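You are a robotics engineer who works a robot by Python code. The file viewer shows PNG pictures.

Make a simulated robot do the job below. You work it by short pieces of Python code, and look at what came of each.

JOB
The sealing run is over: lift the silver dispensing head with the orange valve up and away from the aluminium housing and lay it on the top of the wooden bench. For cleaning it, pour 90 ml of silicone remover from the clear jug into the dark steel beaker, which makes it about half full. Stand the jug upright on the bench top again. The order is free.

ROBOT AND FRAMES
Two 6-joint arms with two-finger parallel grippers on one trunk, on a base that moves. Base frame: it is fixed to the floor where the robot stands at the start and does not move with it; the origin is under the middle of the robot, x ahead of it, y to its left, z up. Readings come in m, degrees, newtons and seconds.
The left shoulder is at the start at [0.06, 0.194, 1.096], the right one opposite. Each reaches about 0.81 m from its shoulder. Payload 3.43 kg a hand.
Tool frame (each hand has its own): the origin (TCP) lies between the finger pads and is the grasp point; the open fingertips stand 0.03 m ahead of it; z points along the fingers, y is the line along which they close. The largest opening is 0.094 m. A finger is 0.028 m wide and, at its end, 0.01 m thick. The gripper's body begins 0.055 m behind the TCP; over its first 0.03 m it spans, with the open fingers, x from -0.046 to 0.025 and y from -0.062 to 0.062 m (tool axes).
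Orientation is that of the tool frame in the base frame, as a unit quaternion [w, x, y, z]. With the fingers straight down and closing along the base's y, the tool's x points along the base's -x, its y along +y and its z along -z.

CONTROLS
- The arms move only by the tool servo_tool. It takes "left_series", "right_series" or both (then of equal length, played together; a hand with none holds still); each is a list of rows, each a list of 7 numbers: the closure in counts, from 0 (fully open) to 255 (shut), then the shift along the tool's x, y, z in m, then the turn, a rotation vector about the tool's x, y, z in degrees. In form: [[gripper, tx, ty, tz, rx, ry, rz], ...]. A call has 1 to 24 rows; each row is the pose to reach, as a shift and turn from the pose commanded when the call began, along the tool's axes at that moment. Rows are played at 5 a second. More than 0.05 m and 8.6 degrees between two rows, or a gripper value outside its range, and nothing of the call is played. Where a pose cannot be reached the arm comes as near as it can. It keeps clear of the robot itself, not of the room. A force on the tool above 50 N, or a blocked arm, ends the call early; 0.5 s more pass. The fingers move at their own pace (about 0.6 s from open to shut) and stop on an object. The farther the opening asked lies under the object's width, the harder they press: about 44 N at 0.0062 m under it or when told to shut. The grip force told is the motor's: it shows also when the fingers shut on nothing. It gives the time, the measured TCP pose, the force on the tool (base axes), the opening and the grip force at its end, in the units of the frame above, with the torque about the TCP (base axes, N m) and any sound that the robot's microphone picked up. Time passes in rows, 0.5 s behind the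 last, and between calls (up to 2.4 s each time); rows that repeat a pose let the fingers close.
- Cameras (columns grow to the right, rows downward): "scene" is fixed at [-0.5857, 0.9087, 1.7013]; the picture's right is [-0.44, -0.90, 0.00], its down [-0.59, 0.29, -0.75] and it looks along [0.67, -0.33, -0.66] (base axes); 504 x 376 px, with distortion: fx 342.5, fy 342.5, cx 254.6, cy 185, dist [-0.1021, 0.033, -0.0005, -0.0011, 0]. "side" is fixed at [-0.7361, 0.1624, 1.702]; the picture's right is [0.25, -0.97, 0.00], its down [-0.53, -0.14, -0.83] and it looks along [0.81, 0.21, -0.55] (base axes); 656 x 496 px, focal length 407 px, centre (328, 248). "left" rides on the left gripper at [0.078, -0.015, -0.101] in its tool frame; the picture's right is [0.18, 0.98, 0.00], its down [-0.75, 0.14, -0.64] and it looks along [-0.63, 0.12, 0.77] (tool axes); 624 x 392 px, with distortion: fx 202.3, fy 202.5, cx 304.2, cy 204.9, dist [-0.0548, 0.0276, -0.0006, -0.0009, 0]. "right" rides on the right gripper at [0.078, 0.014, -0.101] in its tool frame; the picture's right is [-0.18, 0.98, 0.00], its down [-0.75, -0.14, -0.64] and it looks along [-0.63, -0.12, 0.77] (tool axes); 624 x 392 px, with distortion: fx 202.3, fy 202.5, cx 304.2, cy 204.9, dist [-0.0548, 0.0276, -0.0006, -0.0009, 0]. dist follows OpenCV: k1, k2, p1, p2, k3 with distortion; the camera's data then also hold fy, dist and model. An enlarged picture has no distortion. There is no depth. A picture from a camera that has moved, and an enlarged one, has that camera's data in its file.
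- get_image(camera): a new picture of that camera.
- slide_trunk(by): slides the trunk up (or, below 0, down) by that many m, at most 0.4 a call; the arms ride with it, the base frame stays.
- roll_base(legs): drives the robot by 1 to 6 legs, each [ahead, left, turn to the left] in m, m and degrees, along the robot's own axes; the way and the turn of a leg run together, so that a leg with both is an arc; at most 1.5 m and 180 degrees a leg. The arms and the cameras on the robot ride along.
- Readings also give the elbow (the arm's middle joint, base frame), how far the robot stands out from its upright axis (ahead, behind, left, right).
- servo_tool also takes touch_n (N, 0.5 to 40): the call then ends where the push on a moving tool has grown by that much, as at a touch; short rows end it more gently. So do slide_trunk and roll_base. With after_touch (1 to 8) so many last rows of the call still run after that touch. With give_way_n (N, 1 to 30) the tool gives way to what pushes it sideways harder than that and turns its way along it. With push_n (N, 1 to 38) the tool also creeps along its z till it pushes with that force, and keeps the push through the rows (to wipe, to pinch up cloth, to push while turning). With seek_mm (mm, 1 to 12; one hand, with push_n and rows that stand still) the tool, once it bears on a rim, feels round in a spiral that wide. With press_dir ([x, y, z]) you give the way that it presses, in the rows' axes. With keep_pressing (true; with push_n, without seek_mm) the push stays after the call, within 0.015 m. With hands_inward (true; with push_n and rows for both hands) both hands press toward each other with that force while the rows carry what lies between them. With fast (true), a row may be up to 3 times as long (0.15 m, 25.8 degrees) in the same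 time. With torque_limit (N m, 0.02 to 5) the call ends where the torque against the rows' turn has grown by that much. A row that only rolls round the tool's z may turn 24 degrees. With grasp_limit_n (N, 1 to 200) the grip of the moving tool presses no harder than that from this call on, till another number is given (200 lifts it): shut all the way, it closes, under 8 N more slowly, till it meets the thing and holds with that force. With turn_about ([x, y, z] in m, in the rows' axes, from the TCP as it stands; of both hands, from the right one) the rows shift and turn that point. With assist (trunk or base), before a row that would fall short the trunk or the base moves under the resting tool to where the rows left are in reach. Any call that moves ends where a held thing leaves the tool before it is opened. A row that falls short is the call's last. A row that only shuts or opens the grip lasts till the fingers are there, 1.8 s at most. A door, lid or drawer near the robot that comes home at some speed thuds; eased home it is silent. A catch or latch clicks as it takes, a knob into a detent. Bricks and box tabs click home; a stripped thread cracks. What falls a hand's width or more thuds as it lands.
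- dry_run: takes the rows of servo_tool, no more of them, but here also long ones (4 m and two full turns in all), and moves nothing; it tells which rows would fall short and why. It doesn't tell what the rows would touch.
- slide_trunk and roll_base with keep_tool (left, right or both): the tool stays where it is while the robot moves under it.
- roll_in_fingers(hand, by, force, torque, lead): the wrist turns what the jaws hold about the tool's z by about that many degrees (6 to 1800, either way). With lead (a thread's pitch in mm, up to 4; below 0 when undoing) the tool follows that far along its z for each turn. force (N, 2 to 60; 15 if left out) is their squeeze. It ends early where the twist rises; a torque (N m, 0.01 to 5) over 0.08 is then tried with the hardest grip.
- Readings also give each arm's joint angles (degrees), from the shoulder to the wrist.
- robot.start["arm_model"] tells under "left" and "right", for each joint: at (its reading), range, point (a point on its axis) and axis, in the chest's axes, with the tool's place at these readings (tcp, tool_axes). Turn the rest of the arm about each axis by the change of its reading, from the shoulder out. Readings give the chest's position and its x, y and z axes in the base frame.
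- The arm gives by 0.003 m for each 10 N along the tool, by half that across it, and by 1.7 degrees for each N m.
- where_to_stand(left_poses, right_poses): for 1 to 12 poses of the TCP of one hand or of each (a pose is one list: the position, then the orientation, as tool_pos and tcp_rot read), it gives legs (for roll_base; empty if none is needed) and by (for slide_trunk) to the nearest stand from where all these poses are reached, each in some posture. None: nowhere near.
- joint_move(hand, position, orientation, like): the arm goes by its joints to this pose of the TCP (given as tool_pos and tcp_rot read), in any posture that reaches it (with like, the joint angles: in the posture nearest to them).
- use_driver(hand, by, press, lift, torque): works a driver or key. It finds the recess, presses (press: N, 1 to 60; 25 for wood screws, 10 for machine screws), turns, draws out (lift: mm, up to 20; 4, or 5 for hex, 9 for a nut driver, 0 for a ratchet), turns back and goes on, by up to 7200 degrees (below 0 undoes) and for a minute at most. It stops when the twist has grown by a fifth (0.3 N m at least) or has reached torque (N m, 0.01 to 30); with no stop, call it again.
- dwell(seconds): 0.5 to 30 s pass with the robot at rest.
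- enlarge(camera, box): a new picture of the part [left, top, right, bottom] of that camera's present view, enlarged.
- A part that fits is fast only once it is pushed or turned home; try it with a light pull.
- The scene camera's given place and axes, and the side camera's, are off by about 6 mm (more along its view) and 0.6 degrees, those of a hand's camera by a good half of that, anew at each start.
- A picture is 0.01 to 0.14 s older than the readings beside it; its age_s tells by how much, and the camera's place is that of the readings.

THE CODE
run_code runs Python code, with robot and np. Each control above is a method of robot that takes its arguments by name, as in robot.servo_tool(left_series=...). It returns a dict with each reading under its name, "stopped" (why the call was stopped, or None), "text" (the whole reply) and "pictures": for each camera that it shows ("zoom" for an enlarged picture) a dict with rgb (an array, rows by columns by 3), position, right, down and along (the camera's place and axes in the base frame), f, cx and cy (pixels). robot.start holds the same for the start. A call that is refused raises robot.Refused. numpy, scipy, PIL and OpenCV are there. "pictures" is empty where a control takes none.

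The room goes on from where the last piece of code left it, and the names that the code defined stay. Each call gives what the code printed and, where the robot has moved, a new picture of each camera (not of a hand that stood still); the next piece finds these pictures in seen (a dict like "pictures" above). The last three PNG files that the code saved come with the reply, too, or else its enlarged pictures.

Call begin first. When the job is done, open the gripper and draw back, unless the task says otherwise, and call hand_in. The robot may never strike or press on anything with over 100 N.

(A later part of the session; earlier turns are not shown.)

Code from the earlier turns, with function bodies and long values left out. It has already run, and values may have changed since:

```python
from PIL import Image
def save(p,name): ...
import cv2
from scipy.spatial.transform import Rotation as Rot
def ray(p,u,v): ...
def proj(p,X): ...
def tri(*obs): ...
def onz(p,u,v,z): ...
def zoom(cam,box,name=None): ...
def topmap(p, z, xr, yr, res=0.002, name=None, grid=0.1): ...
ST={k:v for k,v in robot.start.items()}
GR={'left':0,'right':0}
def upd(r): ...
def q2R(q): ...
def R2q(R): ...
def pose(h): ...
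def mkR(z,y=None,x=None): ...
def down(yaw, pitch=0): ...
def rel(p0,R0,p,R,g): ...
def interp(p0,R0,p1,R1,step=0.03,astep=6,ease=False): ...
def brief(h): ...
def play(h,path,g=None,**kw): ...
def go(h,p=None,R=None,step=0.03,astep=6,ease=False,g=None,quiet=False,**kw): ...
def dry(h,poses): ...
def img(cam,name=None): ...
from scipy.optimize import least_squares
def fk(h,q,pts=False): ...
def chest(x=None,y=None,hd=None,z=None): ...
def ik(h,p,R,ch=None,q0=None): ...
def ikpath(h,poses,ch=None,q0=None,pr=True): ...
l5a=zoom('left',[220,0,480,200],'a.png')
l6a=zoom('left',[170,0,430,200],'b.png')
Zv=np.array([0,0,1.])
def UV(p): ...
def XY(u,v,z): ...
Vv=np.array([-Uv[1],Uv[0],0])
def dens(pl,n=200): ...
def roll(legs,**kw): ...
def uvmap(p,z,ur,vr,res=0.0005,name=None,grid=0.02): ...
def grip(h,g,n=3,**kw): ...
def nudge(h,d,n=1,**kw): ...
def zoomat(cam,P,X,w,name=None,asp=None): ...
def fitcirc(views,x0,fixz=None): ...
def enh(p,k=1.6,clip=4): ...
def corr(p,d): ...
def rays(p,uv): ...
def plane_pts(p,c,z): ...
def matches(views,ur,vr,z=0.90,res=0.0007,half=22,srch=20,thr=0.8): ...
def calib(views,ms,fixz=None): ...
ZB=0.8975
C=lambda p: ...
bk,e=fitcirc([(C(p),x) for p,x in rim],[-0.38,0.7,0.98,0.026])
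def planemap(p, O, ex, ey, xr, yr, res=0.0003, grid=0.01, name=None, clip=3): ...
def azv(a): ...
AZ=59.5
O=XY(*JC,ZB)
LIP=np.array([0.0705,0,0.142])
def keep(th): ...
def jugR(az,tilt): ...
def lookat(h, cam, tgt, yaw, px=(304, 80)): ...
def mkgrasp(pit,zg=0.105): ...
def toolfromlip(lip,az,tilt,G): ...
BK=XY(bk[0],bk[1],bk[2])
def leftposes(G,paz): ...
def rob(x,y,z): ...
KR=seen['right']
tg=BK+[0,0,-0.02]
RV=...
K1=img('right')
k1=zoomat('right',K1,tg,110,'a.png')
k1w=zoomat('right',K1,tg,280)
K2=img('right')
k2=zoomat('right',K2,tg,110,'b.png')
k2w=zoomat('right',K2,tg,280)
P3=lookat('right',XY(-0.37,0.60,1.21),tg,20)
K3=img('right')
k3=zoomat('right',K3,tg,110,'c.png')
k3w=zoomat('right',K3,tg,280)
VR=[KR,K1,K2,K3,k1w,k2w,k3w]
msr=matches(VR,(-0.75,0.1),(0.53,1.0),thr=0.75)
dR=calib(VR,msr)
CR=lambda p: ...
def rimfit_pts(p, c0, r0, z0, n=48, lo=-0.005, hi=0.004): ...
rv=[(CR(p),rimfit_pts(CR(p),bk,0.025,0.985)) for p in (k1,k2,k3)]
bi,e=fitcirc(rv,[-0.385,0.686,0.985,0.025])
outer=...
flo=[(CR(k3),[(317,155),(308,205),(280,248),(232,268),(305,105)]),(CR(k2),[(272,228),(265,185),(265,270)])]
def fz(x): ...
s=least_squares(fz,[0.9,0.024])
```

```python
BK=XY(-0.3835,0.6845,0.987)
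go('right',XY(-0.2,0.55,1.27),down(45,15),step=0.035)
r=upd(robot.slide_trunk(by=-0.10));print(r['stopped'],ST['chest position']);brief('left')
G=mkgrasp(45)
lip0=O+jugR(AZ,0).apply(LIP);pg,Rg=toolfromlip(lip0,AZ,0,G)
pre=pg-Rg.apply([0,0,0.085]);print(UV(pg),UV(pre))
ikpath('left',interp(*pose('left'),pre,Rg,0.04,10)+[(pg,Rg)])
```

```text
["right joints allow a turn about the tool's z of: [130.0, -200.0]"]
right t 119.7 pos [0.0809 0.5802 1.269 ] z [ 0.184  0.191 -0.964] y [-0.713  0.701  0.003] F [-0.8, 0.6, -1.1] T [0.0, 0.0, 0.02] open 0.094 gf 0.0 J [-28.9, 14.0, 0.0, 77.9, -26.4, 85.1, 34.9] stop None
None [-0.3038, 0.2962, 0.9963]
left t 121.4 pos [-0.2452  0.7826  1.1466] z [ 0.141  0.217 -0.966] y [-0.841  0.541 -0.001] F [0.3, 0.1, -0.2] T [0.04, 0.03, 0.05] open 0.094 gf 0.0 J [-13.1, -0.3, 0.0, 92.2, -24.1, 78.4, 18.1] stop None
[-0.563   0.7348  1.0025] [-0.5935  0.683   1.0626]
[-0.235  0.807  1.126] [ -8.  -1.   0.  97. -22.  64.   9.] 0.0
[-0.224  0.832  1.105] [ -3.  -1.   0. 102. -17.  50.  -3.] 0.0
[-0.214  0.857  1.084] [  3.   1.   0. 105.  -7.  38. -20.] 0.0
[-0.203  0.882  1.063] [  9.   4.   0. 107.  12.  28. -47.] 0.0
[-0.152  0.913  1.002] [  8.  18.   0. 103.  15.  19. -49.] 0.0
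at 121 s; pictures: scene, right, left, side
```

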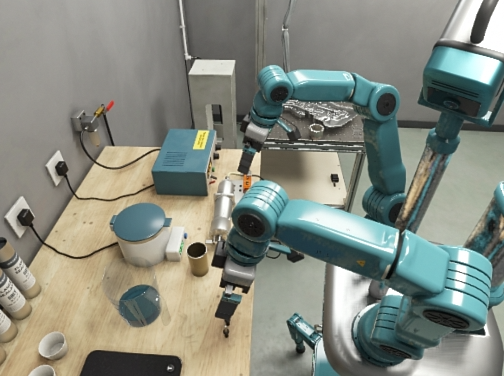

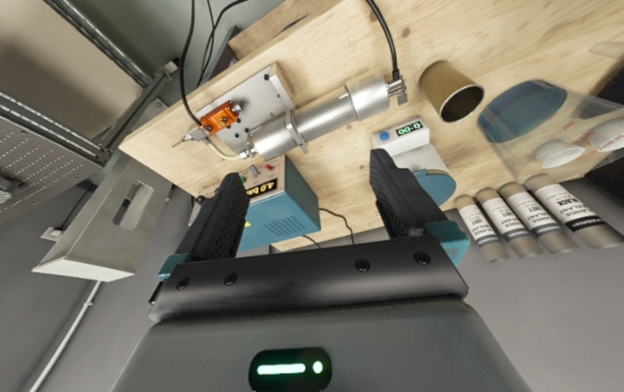

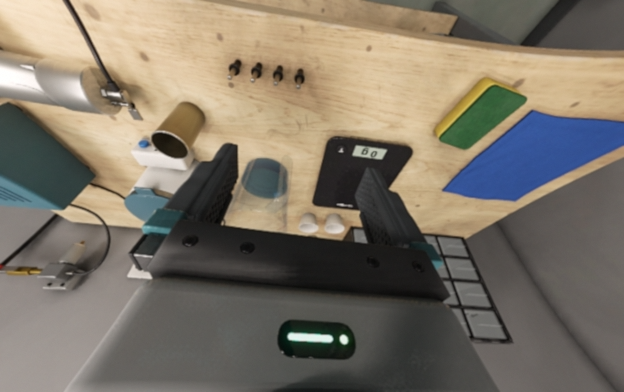

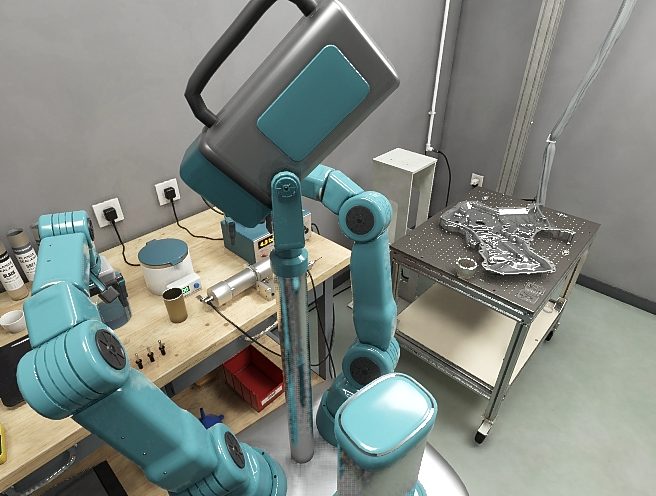

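```python
go('left',pre,Rg,step=0.02,astep=5,ease=True)
def jugmodel():
    a=np.linspace(0,2*np.pi,60)
    cs=[np.c_[r*np.cos(a),r*np.sin(a),np.full(60,z)] for r,z in[(0.0505,0.0),(0.0503,0.0345),(0.059,0.142)]]
    for s in(-1,1): cs.append(np.array([[-0.058,s*0.011,0.13],[-0.086,s*0.011,0.13],[-0.096,s*0.011,0.12],[-0.096,s*0.011,0.035],[-0.096,0,0.028]]))
    cs.append(np.array([[0.05,0.03,0.142],[0.0715,0,0.142],[0.05,-0.03,0.142]]))
    return cs
def overlay(p,Oj,Rj,name=None,k=1.5,clip=2):
    im=enh(p,k,clip)
    for c in jugmodel():
        uv=(proj(p,Oj+Rj.apply(c))+0.5)*k-0.5
        ov=im.copy();cv2.polylines(ov,[np.round(uv*8).astype('i4')],False,(255,0,0),1,cv2.LINE_AA,3);im=cv2.addWeighted(im,.4,ov,.6,0)
    if name: Image.fromarray(im).save(name)
    return im
N1=img('left');n1=zoom('left',[190,30,430,240],'b.png')
overlay(C(n1),O,jugR(AZ,0),'a.png');
```

```text
["left joints allow a turn about the tool's z of: [120.0, -220.0]"]
left t 124.9 pos [-0.2045  0.8808  1.0633] z [ 0.601  0.371 -0.708] y [-0.526  0.85  -0.001] F [0.4, 0.1, 0.2] T [-0.03, -0.02, 0.02] open 0.094 gf 0.0 J [9.2, 4.0, 0.0, 107.6, 12.0, 28.0, -46.1] stop None
at 125 s; pictures: scene, left, side, b.png, a.png
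```

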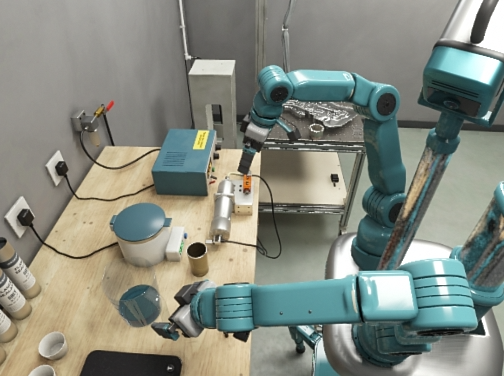

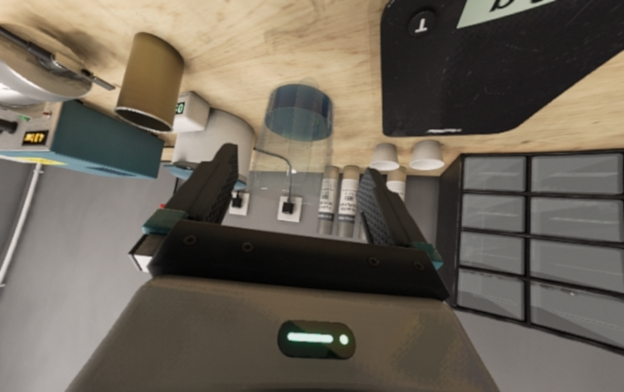

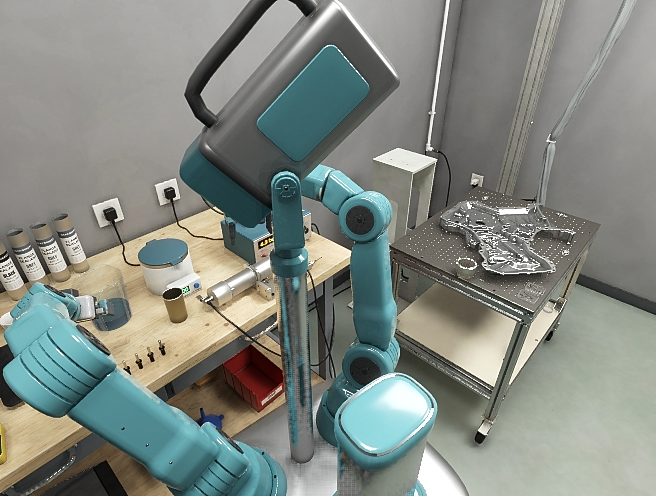

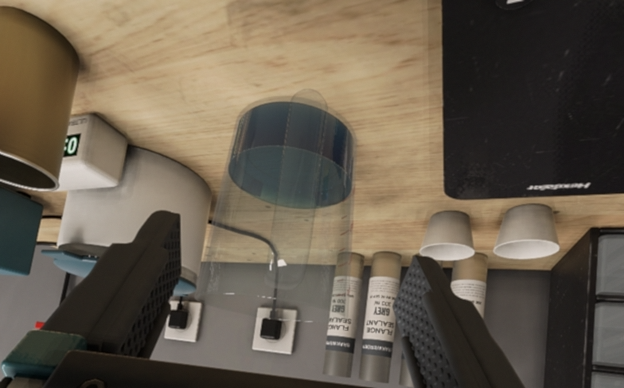

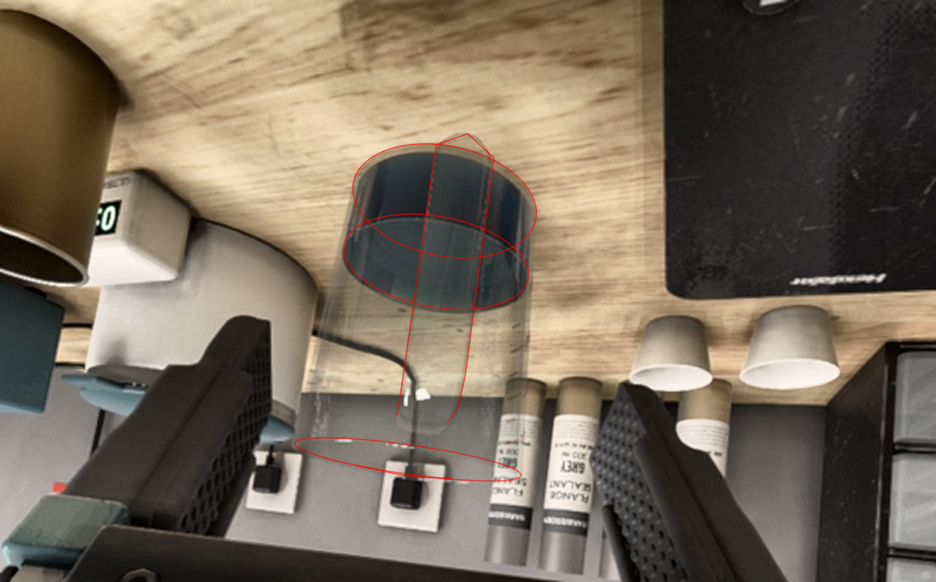

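```python
n1z=zoomat('left',N1,O+[0,0,0.02],104,'a.png')
go('left',pg,Rg,step=0.01,g=110,touch_n=4)
r=upd(robot.dwell(seconds=6)); F0=np.array(ST['left_ft_force']);T0=np.array(ST['left_ft_torque']);print(F0,T0)
N2=img('left');n2=zoom('left',[200,50,420,250])
overlay(C(n2),O,jugR(AZ,0),'b.png');
n2z=zoomat('left',N2,O+[0,0,0.02],130,'c.png')
```

```text
["left joints allow a turn about the tool's z of: [120.0, -220.0]"]
left t 128.8 pos [-0.153   0.9118  1.0011] z [ 0.602  0.366 -0.709] y [-0.519  0.855  0.001] F [-0.2, -0.1, -0.5] T [0.02, -0.01, 0.01] open 0.0539 gf 0.0 J [8.1, 17.4, 0.0, 103.3, 16.0, 19.0, -50.0] stop None
[ 1.1 -0.2  1.3] [ 0.    0.01 -0.01]
at 135 s; pictures: scene, left, side, a.png, b.png, c.png
```

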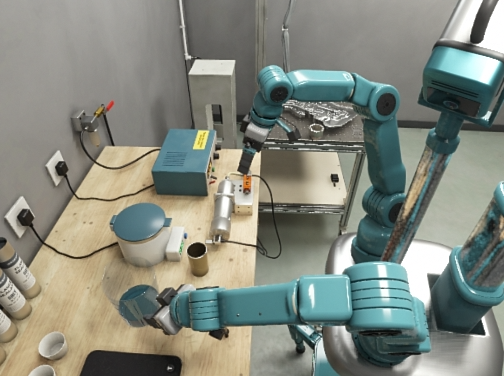

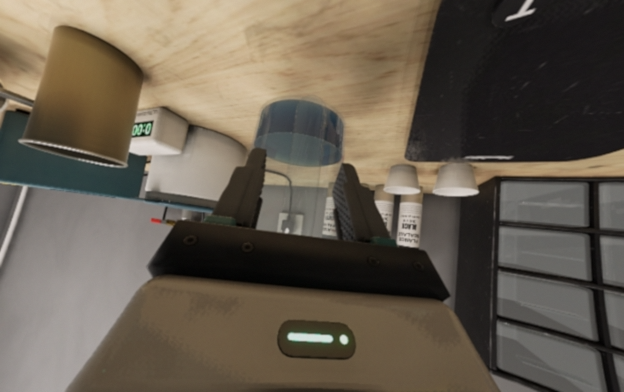

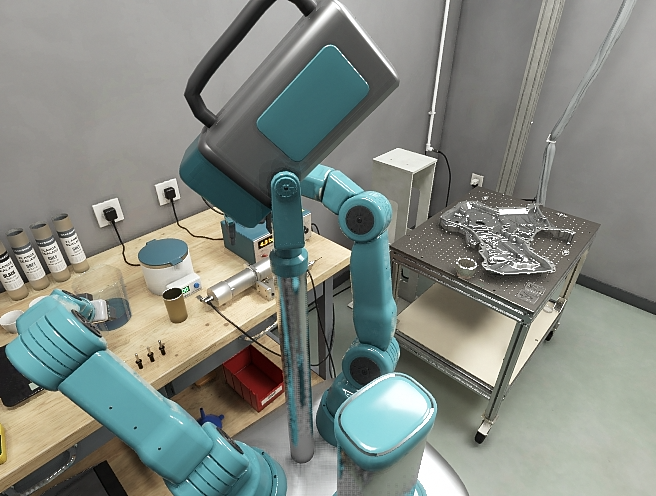

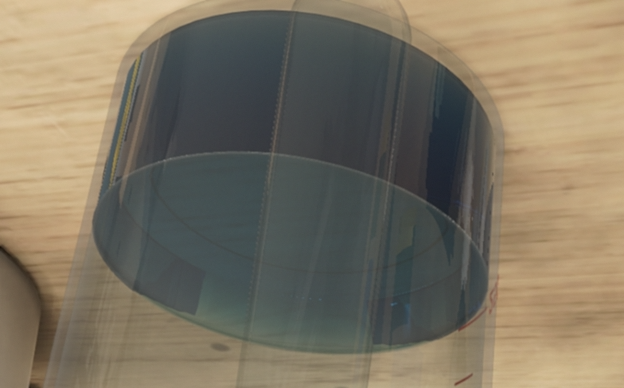

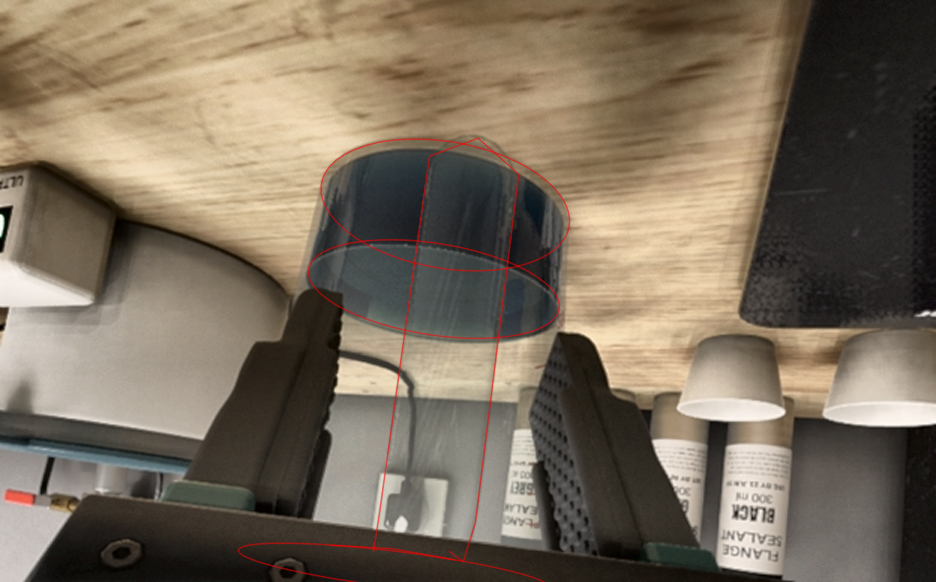

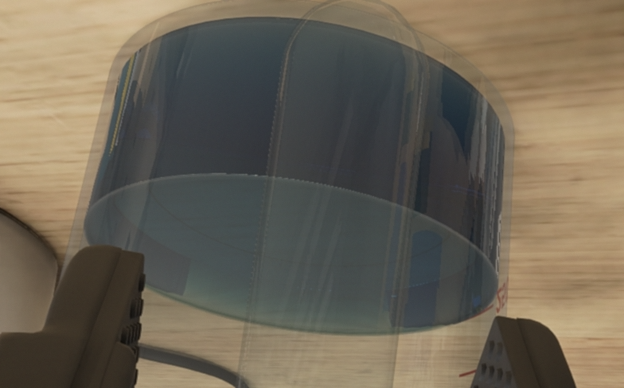

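```python
r=upd(robot.servo_tool(left_series=[[g,0,0,0,0,0,0] for g in (140,165,180,190,200,215,255,255)]));GR['left']=255;brief('left')
N3=img('left');n3=zoom('left',[230,80,370,170],'a.png')
PG,RG=pose('left')
go('left',PG+[0,0,0.018],RG,step=0.003)
upd(robot.dwell(seconds=3));brief('left')
N4=img('left');n4=zoom('left',[230,80,370,170],'b.png')
```

```text
left t 136.7 pos [-0.1531  0.9116  1.0012] z [ 0.604  0.367 -0.708] y [-0.519  0.855  0.   ] F [-0.3, 0.0, -0.1] T [-0.01, -0.01, -0.03] open 0.026 gf 43.7 J [8.1, 17.4, 0.0, 103.4, 16.0, 19.0, -50.1] stop None
["left joints allow a turn about the tool's z of: [120.0, -220.0]"]
left t 138.4 pos [-0.1522  0.9122  1.0185] z [ 0.601  0.364 -0.711] y [-0.518  0.855 -0.001] F [-0.5, -0.3, -2.0] T [-0.01, 0.13, 0.0] open 0.026 gf 43.7 J [7.1, 16.2, 0.0, 101.3, 11.7, 22.0, -45.1] stop None
left t 141.4 pos [-0.1521  0.9123  1.0186] z [ 0.604  0.367 -0.708] y [-0.519  0.855  0.   ] F [-0.6, 0.0, -0.8] T [-0.04, 0.03, 0.01] open 0.026 gf 43.9 J [7.1, 16.2, 0.0, 101.4, 12.1, 21.9, -45.5] stop None
at 141 s; pictures: scene, left, side, a.png, b.png
```

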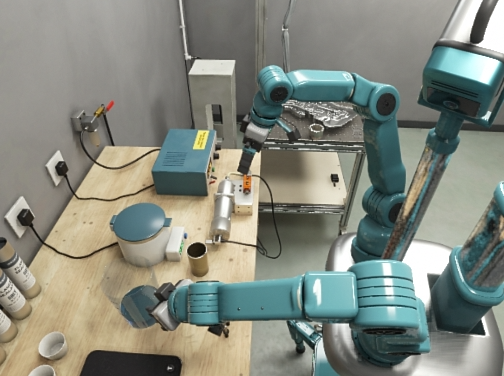

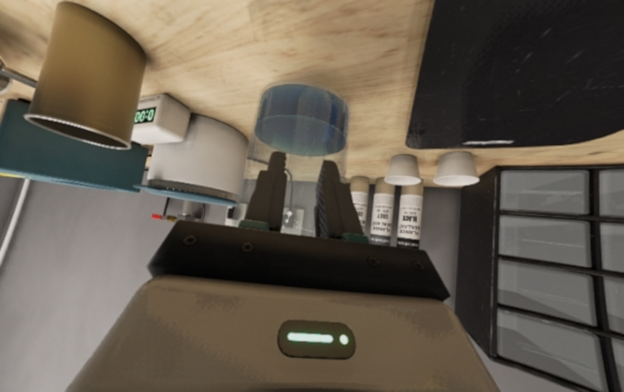

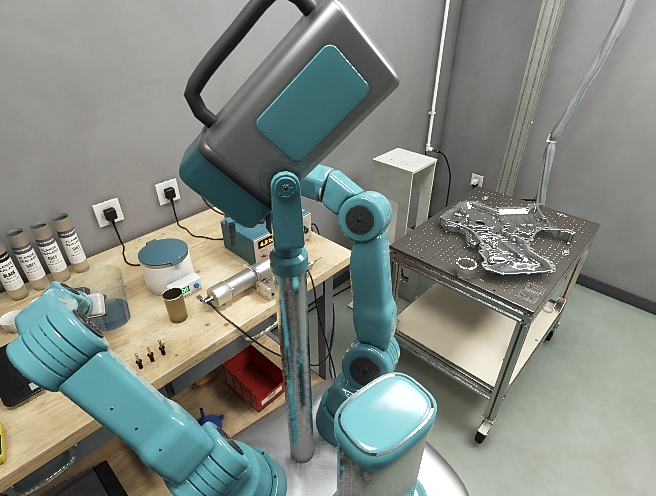

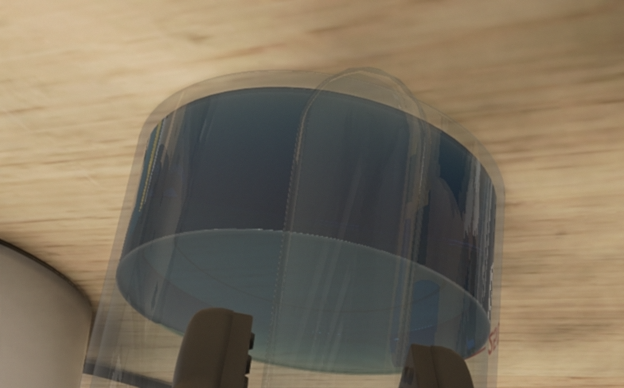

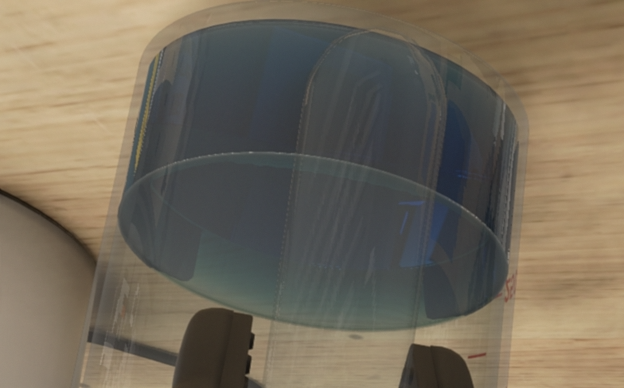

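```python
go('left',PG,RG,step=0.003)
upd(robot.dwell(seconds=1));brief('left')
n5=zoom('left',[230,80,370,170],'a.png')
r=upd(robot.servo_tool(left_series=[[g,0,0,0,0,0,0] for g in (200,190,185,180,170,150,130,130)]));GR['left']=130;brief('left')
upd(robot.dwell(seconds=1))
n6=zoom('left',[200,50,420,250]);overlay(C(n6),O,jugR(AZ,0),'b.png');
```

```text
["left joints allow a turn about the tool's z of: [120.0, -220.0]"]
left t 143.0 pos [-0.1536  0.9109  1.0017] z [ 0.607  0.369 -0.704] y [-0.518  0.855  0.001] F [-1.4, -0.6, 0.2] T [0.07, -0.11, 0.03] open 0.0261 gf 43.3 J [8.2, 17.0, 0.0, 103.9, 16.8, 18.8, -51.0] stop None
left t 144.0 pos [-0.1535  0.911   1.0017] z [ 0.606  0.369 -0.705] y [-0.52   0.854  0.001] F [-1.0, -0.4, 1.6] T [0.04, -0.07, 0.01] open 0.0261 gf 43.5 J [8.2, 17.0, 0.0, 103.8, 16.6, 18.9, -50.8] stop None
left t 146.4 pos [-0.1548  0.9114  1.0007] z [ 0.607  0.367 -0.705] y [-0.518  0.856 -0.   ] F [0.1, 0.2, -0.3] T [0.02, -0.02, 0.0] open 0.0465 gf 0.0 J [8.3, 17.1, 0.0, 103.8, 17.1, 18.8, -51.3] stop None
at 147 s; pictures: scene, left, side, a.png, b.png
```

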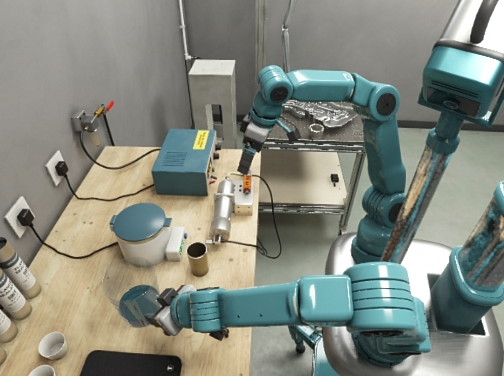

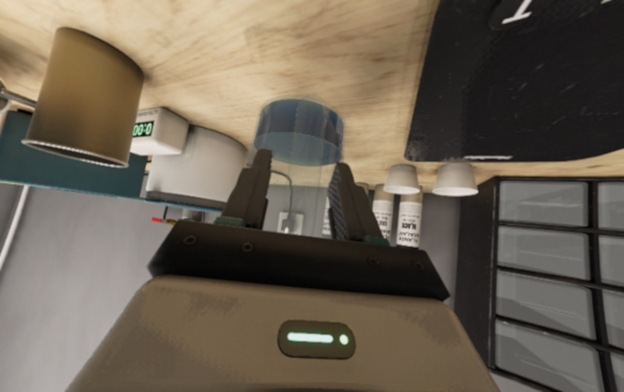

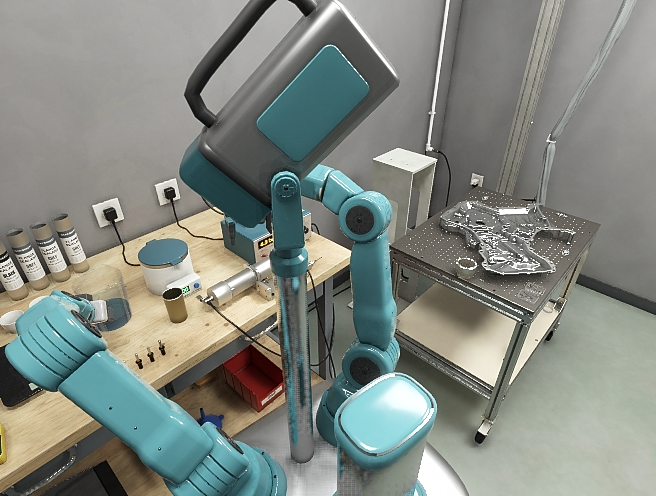

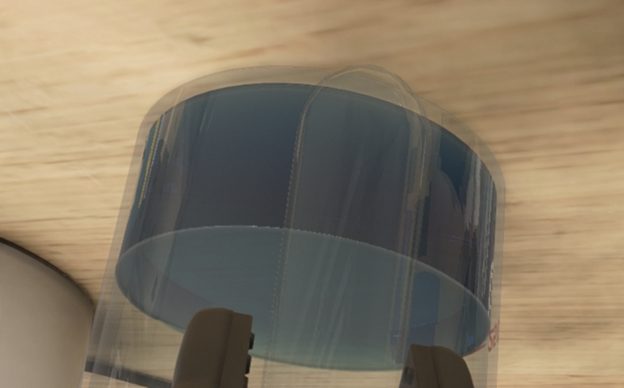

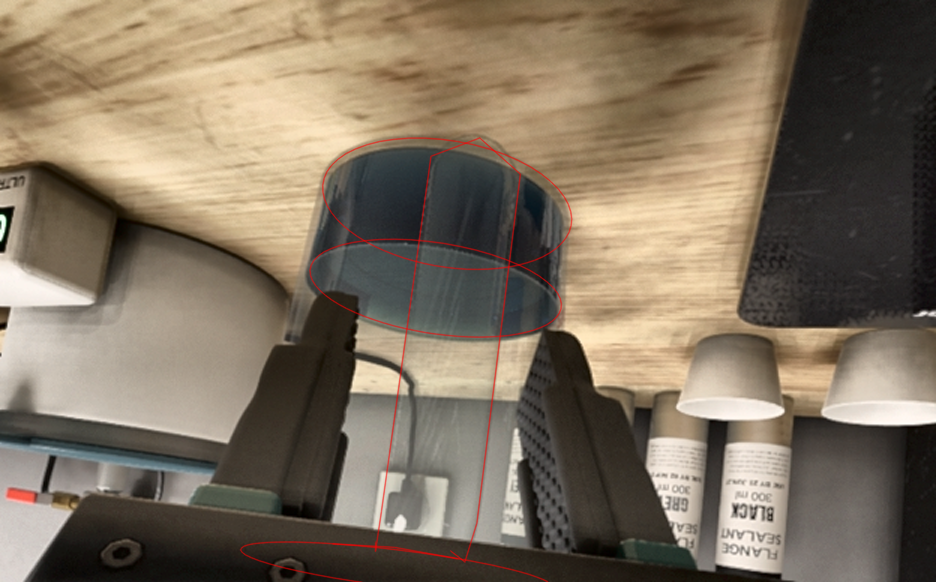

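```python
G=mkgrasp(45,0.075);pg,Rg=toolfromlip(lip0,AZ,0,G)
go('left',pg,Rg,step=0.006,touch_n=4)
r=upd(robot.servo_tool(left_series=[[g,0,0,0,0,0,0] for g in (150,170,185,195,205,220,255,255)]));GR['left']=255;brief('left')
n3=zoom('left',[220,90,380,200],'a.png')
PG,RG=pose('left')
for i in range(4):
    nudge('left',[0,0,0.002]);brief('left')
upd(robot.dwell(seconds=2));brief('left')
n4=zoom('left',[220,90,380,200],'b.png')
```

```text
["left joints allow a turn about the tool's z of: [120.0, -230.0]"]
left t 148.9 pos [-0.1511  0.9117  0.9723] z [ 0.596  0.374 -0.711] y [-0.525  0.851  0.007] F [0.0, 0.0, -0.1] T [0.0, -0.01, -0.01] open 0.0465 gf 0.1 J [9.1, 19.9, 0.0, 105.6, 21.8, 14.4, -56.8] stop None
left t 150.9 pos [-0.1516  0.9132  0.9737] z [ 0.596  0.374 -0.711] y [-0.525  0.851  0.007] F [0.4, 0.1, -0.4] T [0.01, 0.04, 0.01] open 0.0257 gf 43.4 J [9.0, 19.8, 0.0, 105.5, 21.4, 14.5, -56.4] stop None
left t 151.4 pos [-0.1514  0.9144  0.9741] z [ 0.597  0.372 -0.711] y [-0.524  0.851  0.005] F [0.8, 0.3, -3.0] T [-0.02, 0.09, 0.02] open 0.0257 gf 42.7 J [8.9, 19.8, 0.0, 105.3, 20.0, 14.9, -55.0] stop None
left t 151.9 pos [-0.1508  0.9138  0.976 ] z [ 0.593  0.372 -0.714] y [-0.526  0.851  0.006] F [-0.6, 1.2, -3.1] T [-0.04, 0.18, 0.11] open 0.0258 gf 43.1 J [8.7, 19.7, 0.0, 105.1, 18.7, 15.1, -53.5] stop None
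left t 152.4 pos [-0.1501  0.9137  0.9771] z [ 0.593  0.372 -0.714] y [-0.526  0.851  0.006] F [0.5, 0.4, -3.4] T [-0.07, 0.16, -0.01] open 0.0258 gf 43.1 J [8.7, 19.6, 0.0, 104.9, 18.5, 15.5, -53.3] stop None
left t 152.8 pos [-0.1502  0.9139  0.979 ] z [ 0.592  0.364 -0.719] y [-0.525  0.851 -0.001] F [-0.3, -0.8, -4.0] T [-0.14, 0.27, 0.06] open 0.0258 gf 43.3 J [8.8, 19.6, 0.0, 104.4, 17.7, 16.5, -52.3] stop None
left t 154.8 pos [-0.15    0.9139  0.9791] z [ 0.594  0.365 -0.717] y [-0.524  0.852 -0.001] F [0.2, 0.2, -3.8] T [-0.12, 0.25, -0.03] open 0.0258 gf 42.8 J [8.8, 19.5, 0.0, 104.4, 18.1, 16.3, -52.7] stop None
at 155 s; pictures: scene, left, side, a.png, b.png
```

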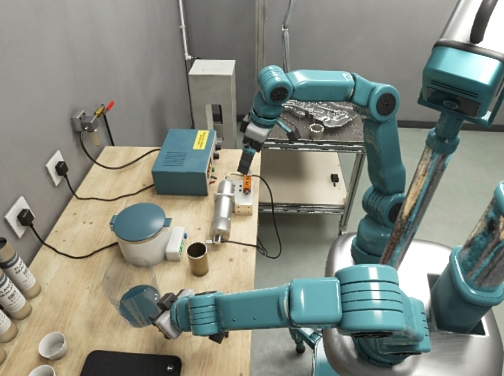

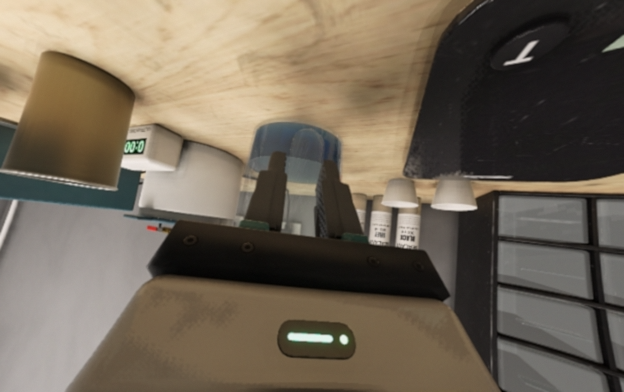

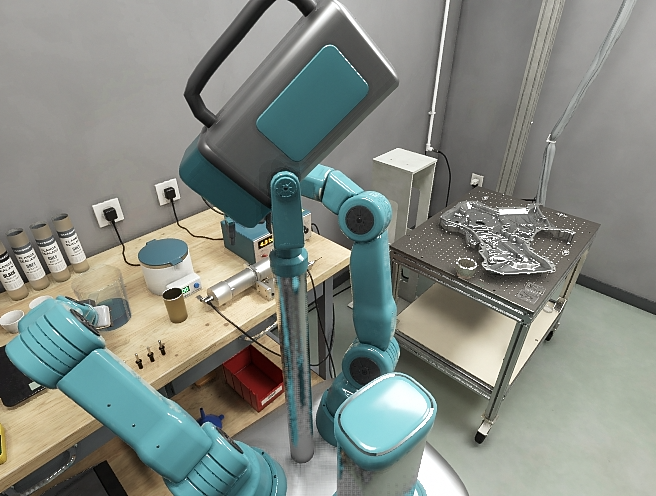

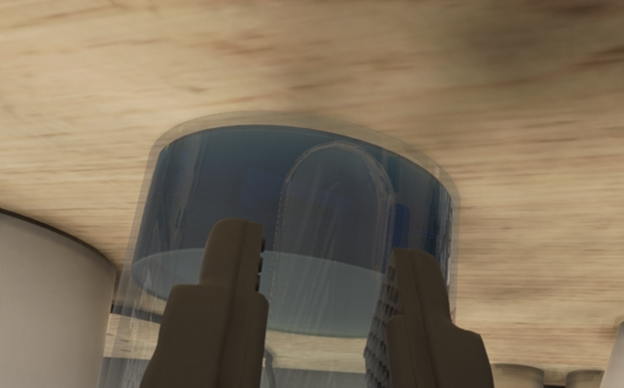

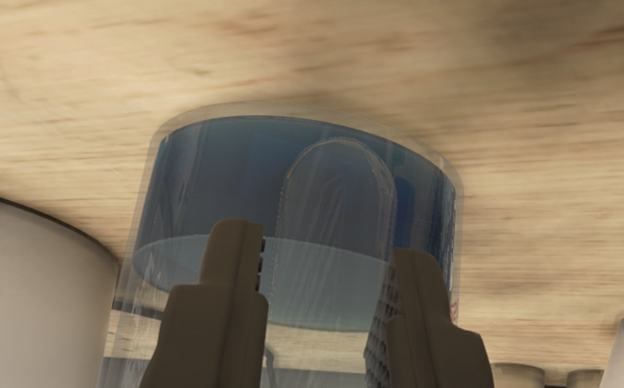

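```python
nudge('left',[0,0,0.012],n=6);brief('left')
na=zoom('left',[220,90,380,200],'a.png')
upd(robot.dwell(seconds=10));brief('left')
nb=zoom('left',[220,90,380,200],'b.png')
```

```text
left t 157.1 pos [-0.1524  0.9141  0.994 ] z [ 0.596  0.367 -0.714] y [-0.524  0.852  0.   ] F [0.5, -0.1, -4.3] T [-0.18, 0.34, 0.0] open 0.0258 gf 42.9 J [8.2, 18.1, 0.0, 103.7, 15.5, 18.0, -49.5] stop None
left t 167.1 pos [-0.1524  0.9139  0.9941] z [ 0.597  0.37  -0.712] y [-0.526  0.85   0.   ] F [-0.4, -0.6, -4.7] T [-0.17, 0.3, -0.01] open 0.0258 gf 42.9 J [8.2, 18.1, 0.0, 103.7, 15.5, 18.0, -49.5] stop None
at 167 s; pictures: scene, left, side, a.png, b.png
```

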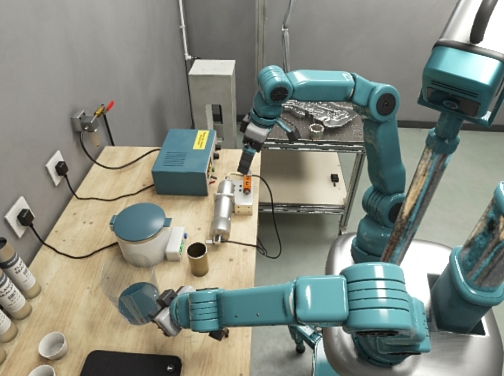

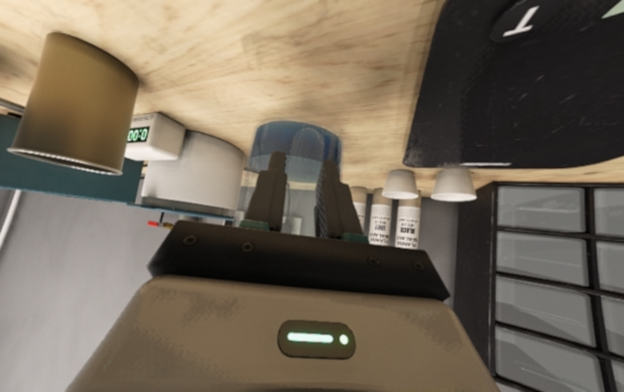

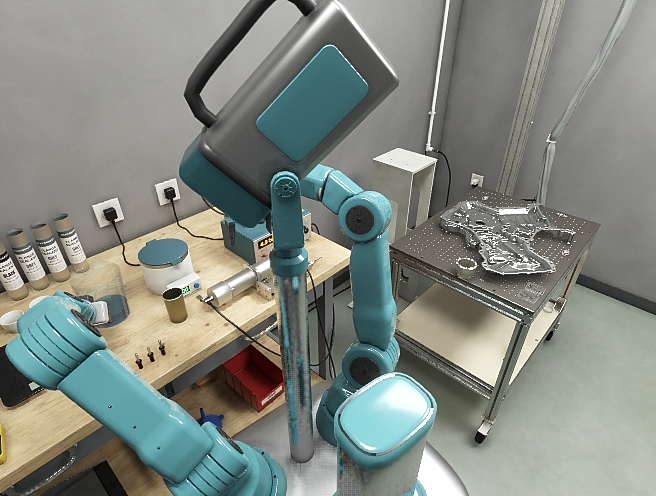

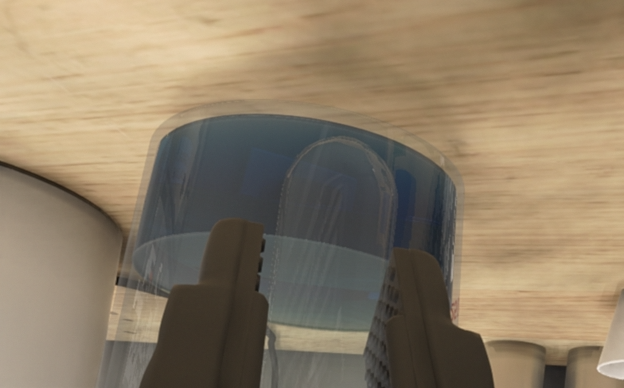

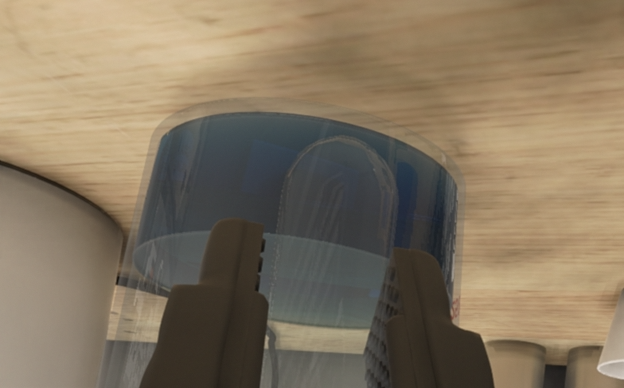

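```python
# jug pose in the hand
Rj0=jugR(AZ,0);Gp=Rj0.inv().apply(PG-O);GRr=Rj0.inv()*RG
sag=Rot.from_euler('y',-2.2,degrees=True)
G=(Gp,sag*GRr);print(Gp)
def jugpose():
    p,R=pose('left');Rj=R*G[1].inv();return p-Rj.apply(G[0]),Rj
def jugstate():
    Oj,Rj=jugpose();zj=Rj.apply([0,0,1]);yj=Rj.apply([0,1,0]);lip=Oj+Rj.apply(LIP)
    a=UV(np.cross(yj,Zv));az_=np.degrees(np.arctan2(a[1],a[0]))
    tilt=np.degrees(np.arctan2(zj@azv(az_),zj[2]))
    print('tilt %.2f az %.1f roll %.2f'%(tilt,az_,np.degrees(np.arcsin(yj[2]))),'lip-BK (UV)',UV(lip-BK));return tilt
jugstate()
r=upd(robot.slide_trunk(by=0.14,touch_n=10));print(r['stopped'],ST['chest position']);brief('left');jugstate()
PAZ=20
def pp(t,dz,db,az_=None): 
    az_=PAZ if az_ is None else az_
    return toolfromlip(BK+[0,0,dz]-db*azv(az_),az_,t,G)
path=[pp(10,0.17,0.05,40),pp(25,0.12,0.035),pp(40,0.075,0.025),pp(50,0.04,0.015),pp(58,0.018,0.008),pp(70,0.012,0.006)]
ikpath('left',path)
a=np.linspace(0,2*np.pi,40)
JP=np.vstack([np.c_[(0.0505+0.06*z)*np.cos(a),(0.0505+0.06*z)*np.sin(a),np.full(40,z)] for z in np.linspace(0,0.142,40)])
for p,R in path:
    Rj=R*G[1].inv();P=p-Rj.apply(G[0])+Rj.apply(JP);d=np.hypot(*(P-BK)[:,:2].T)
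    gap=np.hypot(np.maximum(d-0.027,0),np.maximum(P[:,2]-0.988,0)).min()
    print('low',P[:,2].min().round(3),'gap to beaker',gap.round(4),'maxV',(P@Vv).max().round(3),'tcp',UV(p))
nb=zoom('left',[220,90,380,200],'b.png')
```

```text
[-0.0955 -0.0002  0.0762]
tilt 2.31 az 59.6 roll -0.39 lip-BK (UV) [-0.0953  0.1965  0.0662]
None [-0.3031, 0.2969, 1.1362]
left t 176.3 pos [-0.1514  0.9122  1.1329] z [ 0.596  0.368 -0.714] y [-0.526  0.851 -0.001] F [-1.0, 0.1, -4.6] T [-0.16, 0.32, 0.02] open 0.0258 gf 43.0 J [8.2, 18.1, 0.0, 103.7, 15.6, 18.0, -49.6] stop None
tilt 2.44 az 59.5 roll -0.46 lip-BK (UV) [-0.0936  0.1956  0.2046]
[-0.237  0.737  1.121] [ 10.  -7.   0. 135.  22.  27. -73.] 0.0
[-0.228  0.814  1.118] [ 10.  11.   0. 107.   1.  51. -73.] 0.0
[-0.21   0.811  1.118] [ -0.  17.   0. 101. -17.  60. -53.] 0.0
[-0.188  0.808  1.112] [ -6.  23.   0.  95. -25.  67. -43.] 0.0
[-0.168  0.805  1.111] [-11.  30.   0.  89. -29.  75. -38.] 0.0
[-0.141  0.802  1.132] [-17.  39.   0.  75. -34.  92. -35.] 0.0
low 1.021 gap to beaker 0.0748 maxV 0.666 tcp [-0.5556  0.5398  1.121 ]
low 0.987 gap to beaker 0.0752 maxV 0.709 tcp [-0.5838  0.6114  1.1175]
low 0.966 gap to beaker 0.0609 maxV 0.715 tcp [-0.5661  0.6178  1.1183]
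low 0.951 gap to beaker 0.0356 maxV 0.721 tcp [-0.5451  0.6254  1.1118]
low 0.947 gap to beaker 0.0174 maxV 0.725 tcp [-0.526   0.6324  1.1109]
low 0.969 gap to beaker 0.016 maxV 0.73 tcp [-0.5005  0.6417  1.1325]
at 176 s; pictures: scene, right, left, side, b.png
```

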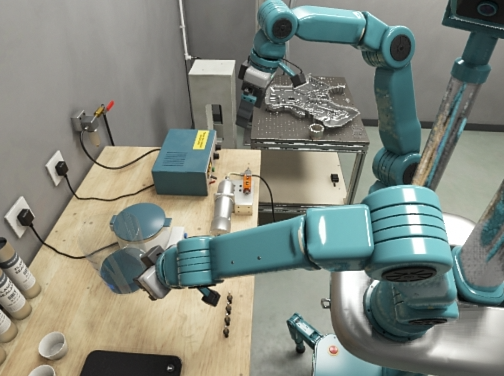

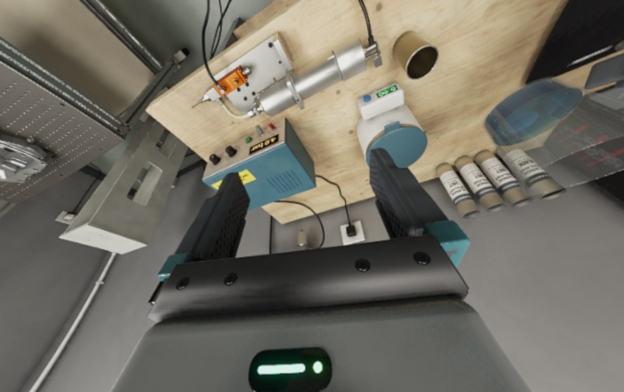

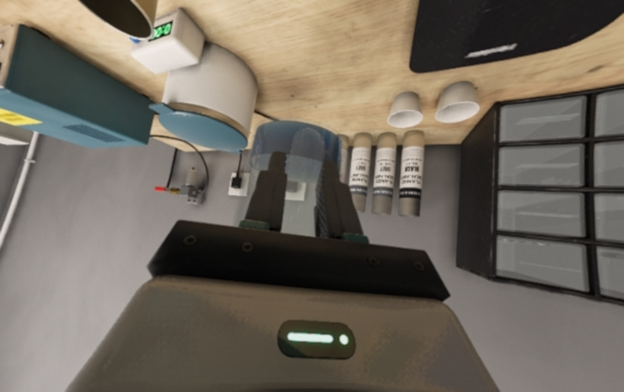

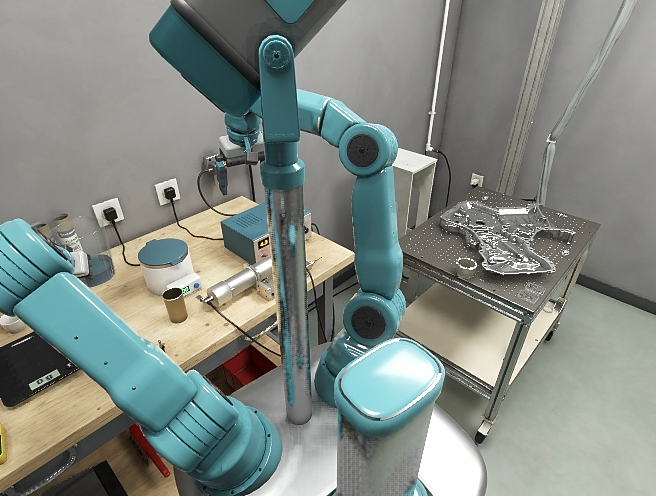

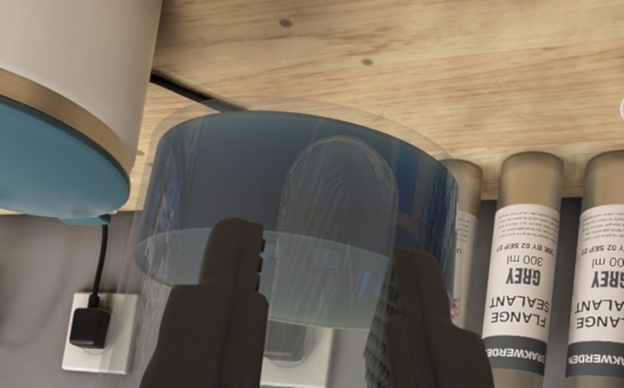

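```python
NZ=[tri((C(l6a),*a),(C(l5a),*b))[0] for a,b in zip([(391,66),(429,99),(461,130),(490,155)],[(497,182),(511,205),(523,226),(538,242)])]
print([UV(n) for n in NZ])
PAZ=5
def chk(p,R):
    Rj=R*G[1].inv();P=p-Rj.apply(G[0])+Rj.apply(JP);d=np.hypot(*(P-BK)[:,:2].T)
    gap=np.hypot(np.maximum(d-0.027,0),np.maximum(P[:,2]-0.988,0)).min()
    du=np.hypot(*(P-XY(-0.325,0.875,0))[:,:2].T);gu=np.hypot(np.maximum(du-0.085,0),np.maximum(P[:,2]-1.03,0)).min()
    return 'low %.3f beaker %.4f nozzle %.3f ultra %.3f'%(P[:,2].min(),gap,min(np.linalg.norm(P-n,axis=1).min() for n in NZ),gu)
w1=(XY(-0.59,0.68,1.14),jugR(35,15)*G[1]);w2=pp(35,0.10,0.035)
pth=interp(*pose('left'),*w1,0.02,4,True)+interp(*w1,*w2,0.02,4,True)
ikpath('left',pth[::3])
for x in pth[::3]+[pp(50,0.04,0.015),pp(58,0.018,0.008),pp(66,0.012,0.006)]: print(chk(*x))
ikpath('left',[w2,pp(50,0.04,0.015),pp(58,0.018,0.008),pp(70,0.012,0.006)]);
```

```text
[array([-0.4816,  0.5956,  0.9506]), array([-0.5123,  0.5965,  0.948 ]), array([-0.5431,  0.598 ,  0.9461]), array([-0.5709,  0.5964,  0.9467])]
[-0.153  0.911  1.133] [  8.  18.   0. 104.  16.  19. -50.] 0.0
[-0.167  0.902  1.135] [ 10.  17.   0. 102.  15.  27. -56.] 0.0
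[-0.187  0.888  1.138] [ 12.  16.   0.  99.  13.  39. -63.] 0.0
[-0.201  0.878  1.14 ] [ 12.  16.   0.  97.  11.  46. -68.] 0.0
[-0.202  0.877  1.139] [ 12.  16.   0.  96.  10.  48. -68.] 0.0
[-0.204  0.874  1.137] [ 11.  18.   0.  93.   5.  54. -70.] 0.0
[-0.206  0.87   1.133] [  9.  21.   0.  89.  -1.  60. -74.] 0.0
[-0.209  0.867  1.13 ] [  7.  23.   0.  86.  -7.  65. -77.] 0.0
[-0.209  0.866  1.128] [  6.  24.   0.  85.  -9.  67. -79.] 0.0
low 1.050 beaker 0.1239 nozzle 0.196 ultra 0.068
low 1.044 beaker 0.1097 nozzle 0.175 ultra 0.078
low 1.035 beaker 0.0936 nozzle 0.145 ultra 0.098
low 1.029 beaker 0.0877 nozzle 0.126 ultra 0.115
low 1.026 beaker 0.0862 nozzle 0.121 ultra 0.117
low 1.014 beaker 0.0835 nozzle 0.104 ultra 0.120
low 0.999 beaker 0.0819 nozzle 0.083 ultra 0.125
low 0.987 beaker 0.0802 nozzle 0.066 ultra 0.129
low 0.982 beaker 0.0793 nozzle 0.060 ultra 0.132
low 0.951 beaker 0.0356 nozzle 0.040 ultra 0.096
low 0.947 beaker 0.0174 nozzle 0.039 ultra 0.085
low 0.960 beaker 0.0144 nozzle 0.047 ultra 0.080
[-0.209  0.866  1.128] [  6.  24.   0.  85.  -9.  67. -79.] 0.0
[-0.176  0.851  1.112] [ -4.  29.   0.  84. -25.  70. -62.] 0.0
[-0.157  0.844  1.111] [ -9.  34.   0.  81. -31.  76. -56.] 0.0
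[-0.132  0.833  1.132] [-16.  41.   0.  72. -39.  89. -50.] 0.0
at 176 s; pictures: none, as the robot has not moved
```

```python
play('left',pth);brief('left');jugstate()
nb=zoom('left',[220,90,380,200],'b.png')
tg=BK+[0,0,-0.005]
def armpts(h,q):
    p,R,P=fk(h,q,True);c,Cm=chest()
    pts=[P[1],P[3],P[5],p+R@np.array([0,0,-0.06]),p+R@np.array([0,0,0.03])]
    out=[np.linspace(a,b,8) for a,b in zip(pts[:-1],pts[1:])]+[np.array([p+R@np.array([0.085,0,-0.105]),p+R@np.array([0,0.06,-0.06]),p+R@np.array([0,-0.06,-0.06])])]
    return np.vstack(out)@Cm.T+c
ql=ik('left',*pp(68,0.012,0.006),q0=[-16,41,0,72,-39,89,-50])[0];LP=armpts('left',ql)
for cam,yaw in [((-0.30,0.60,1.20),20),((-0.28,0.60,1.19),0),((-0.27,0.62,1.19),20),((-0.30,0.59,1.19),-10),((-0.26,0.62,1.21),10)]:
    P=lookat('right',XY(*cam),tg,yaw,px=(304,90));q,e=ik('right',*P,q0=[-15,39,0,75,6,56,39]);RP=armpts('right',q)
    print(cam,yaw,UV(P[0]),q.round(),round(e,2),'arm gap',np.linalg.norm(LP[:,None]-RP[None],axis=2).min().round(3))
```

```text
["left joints allow a turn about the tool's z of: [90.0, -250.0]"]
["left joints allow a turn about the tool's z of: [90.0, -250.0]"]
left t 182.5 pos [-0.2094  0.8661  1.1296] z [ 0.195 -0.071 -0.978] y [0.396 0.918 0.012] F [0.0, -0.7, -2.7] T [0.05, 0.23, 0.03] open 0.0258 gf 43.2 J [5.8, 23.5, 0.0, 84.8, -9.0, 67.5, -79.1] stop None
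tilt 34.99 az 4.7 roll 0.27 lip-BK (UV) [-0.0349 -0.0034  0.1013]
(-0.3, 0.6, 1.2) 20 [-0.2932  0.6781  1.0983] [-13.  41.   0.  80.  10.  50.  33.] 0.0 arm gap 0.176
(-0.28, 0.6, 1.19) 0 [-0.2753  0.663   1.0782] [-8. 38.  0. 90. 24. 42. 36.] 0.0 arm gap 0.21
(-0.27, 0.62, 1.19) 20 [-0.2799  0.6905  1.0832] [-8. 47.  0. 71. 19. 58. 25.] 0.0 arm gap 0.205
(-0.3, 0.59, 1.19) -10 [-0.2831  0.6484  1.077 ] [-10.  34.   0.  99.  22.  32.  48.] 0.0 arm gap 0.19
(-0.26, 0.62, 1.21) 10 [-0.2651  0.68    1.0966] [-7. 44.  0. 74. 20. 59. 34.] 0.0 arm gap 0.222
at 183 s; pictures: scene, left, side, b.png
```

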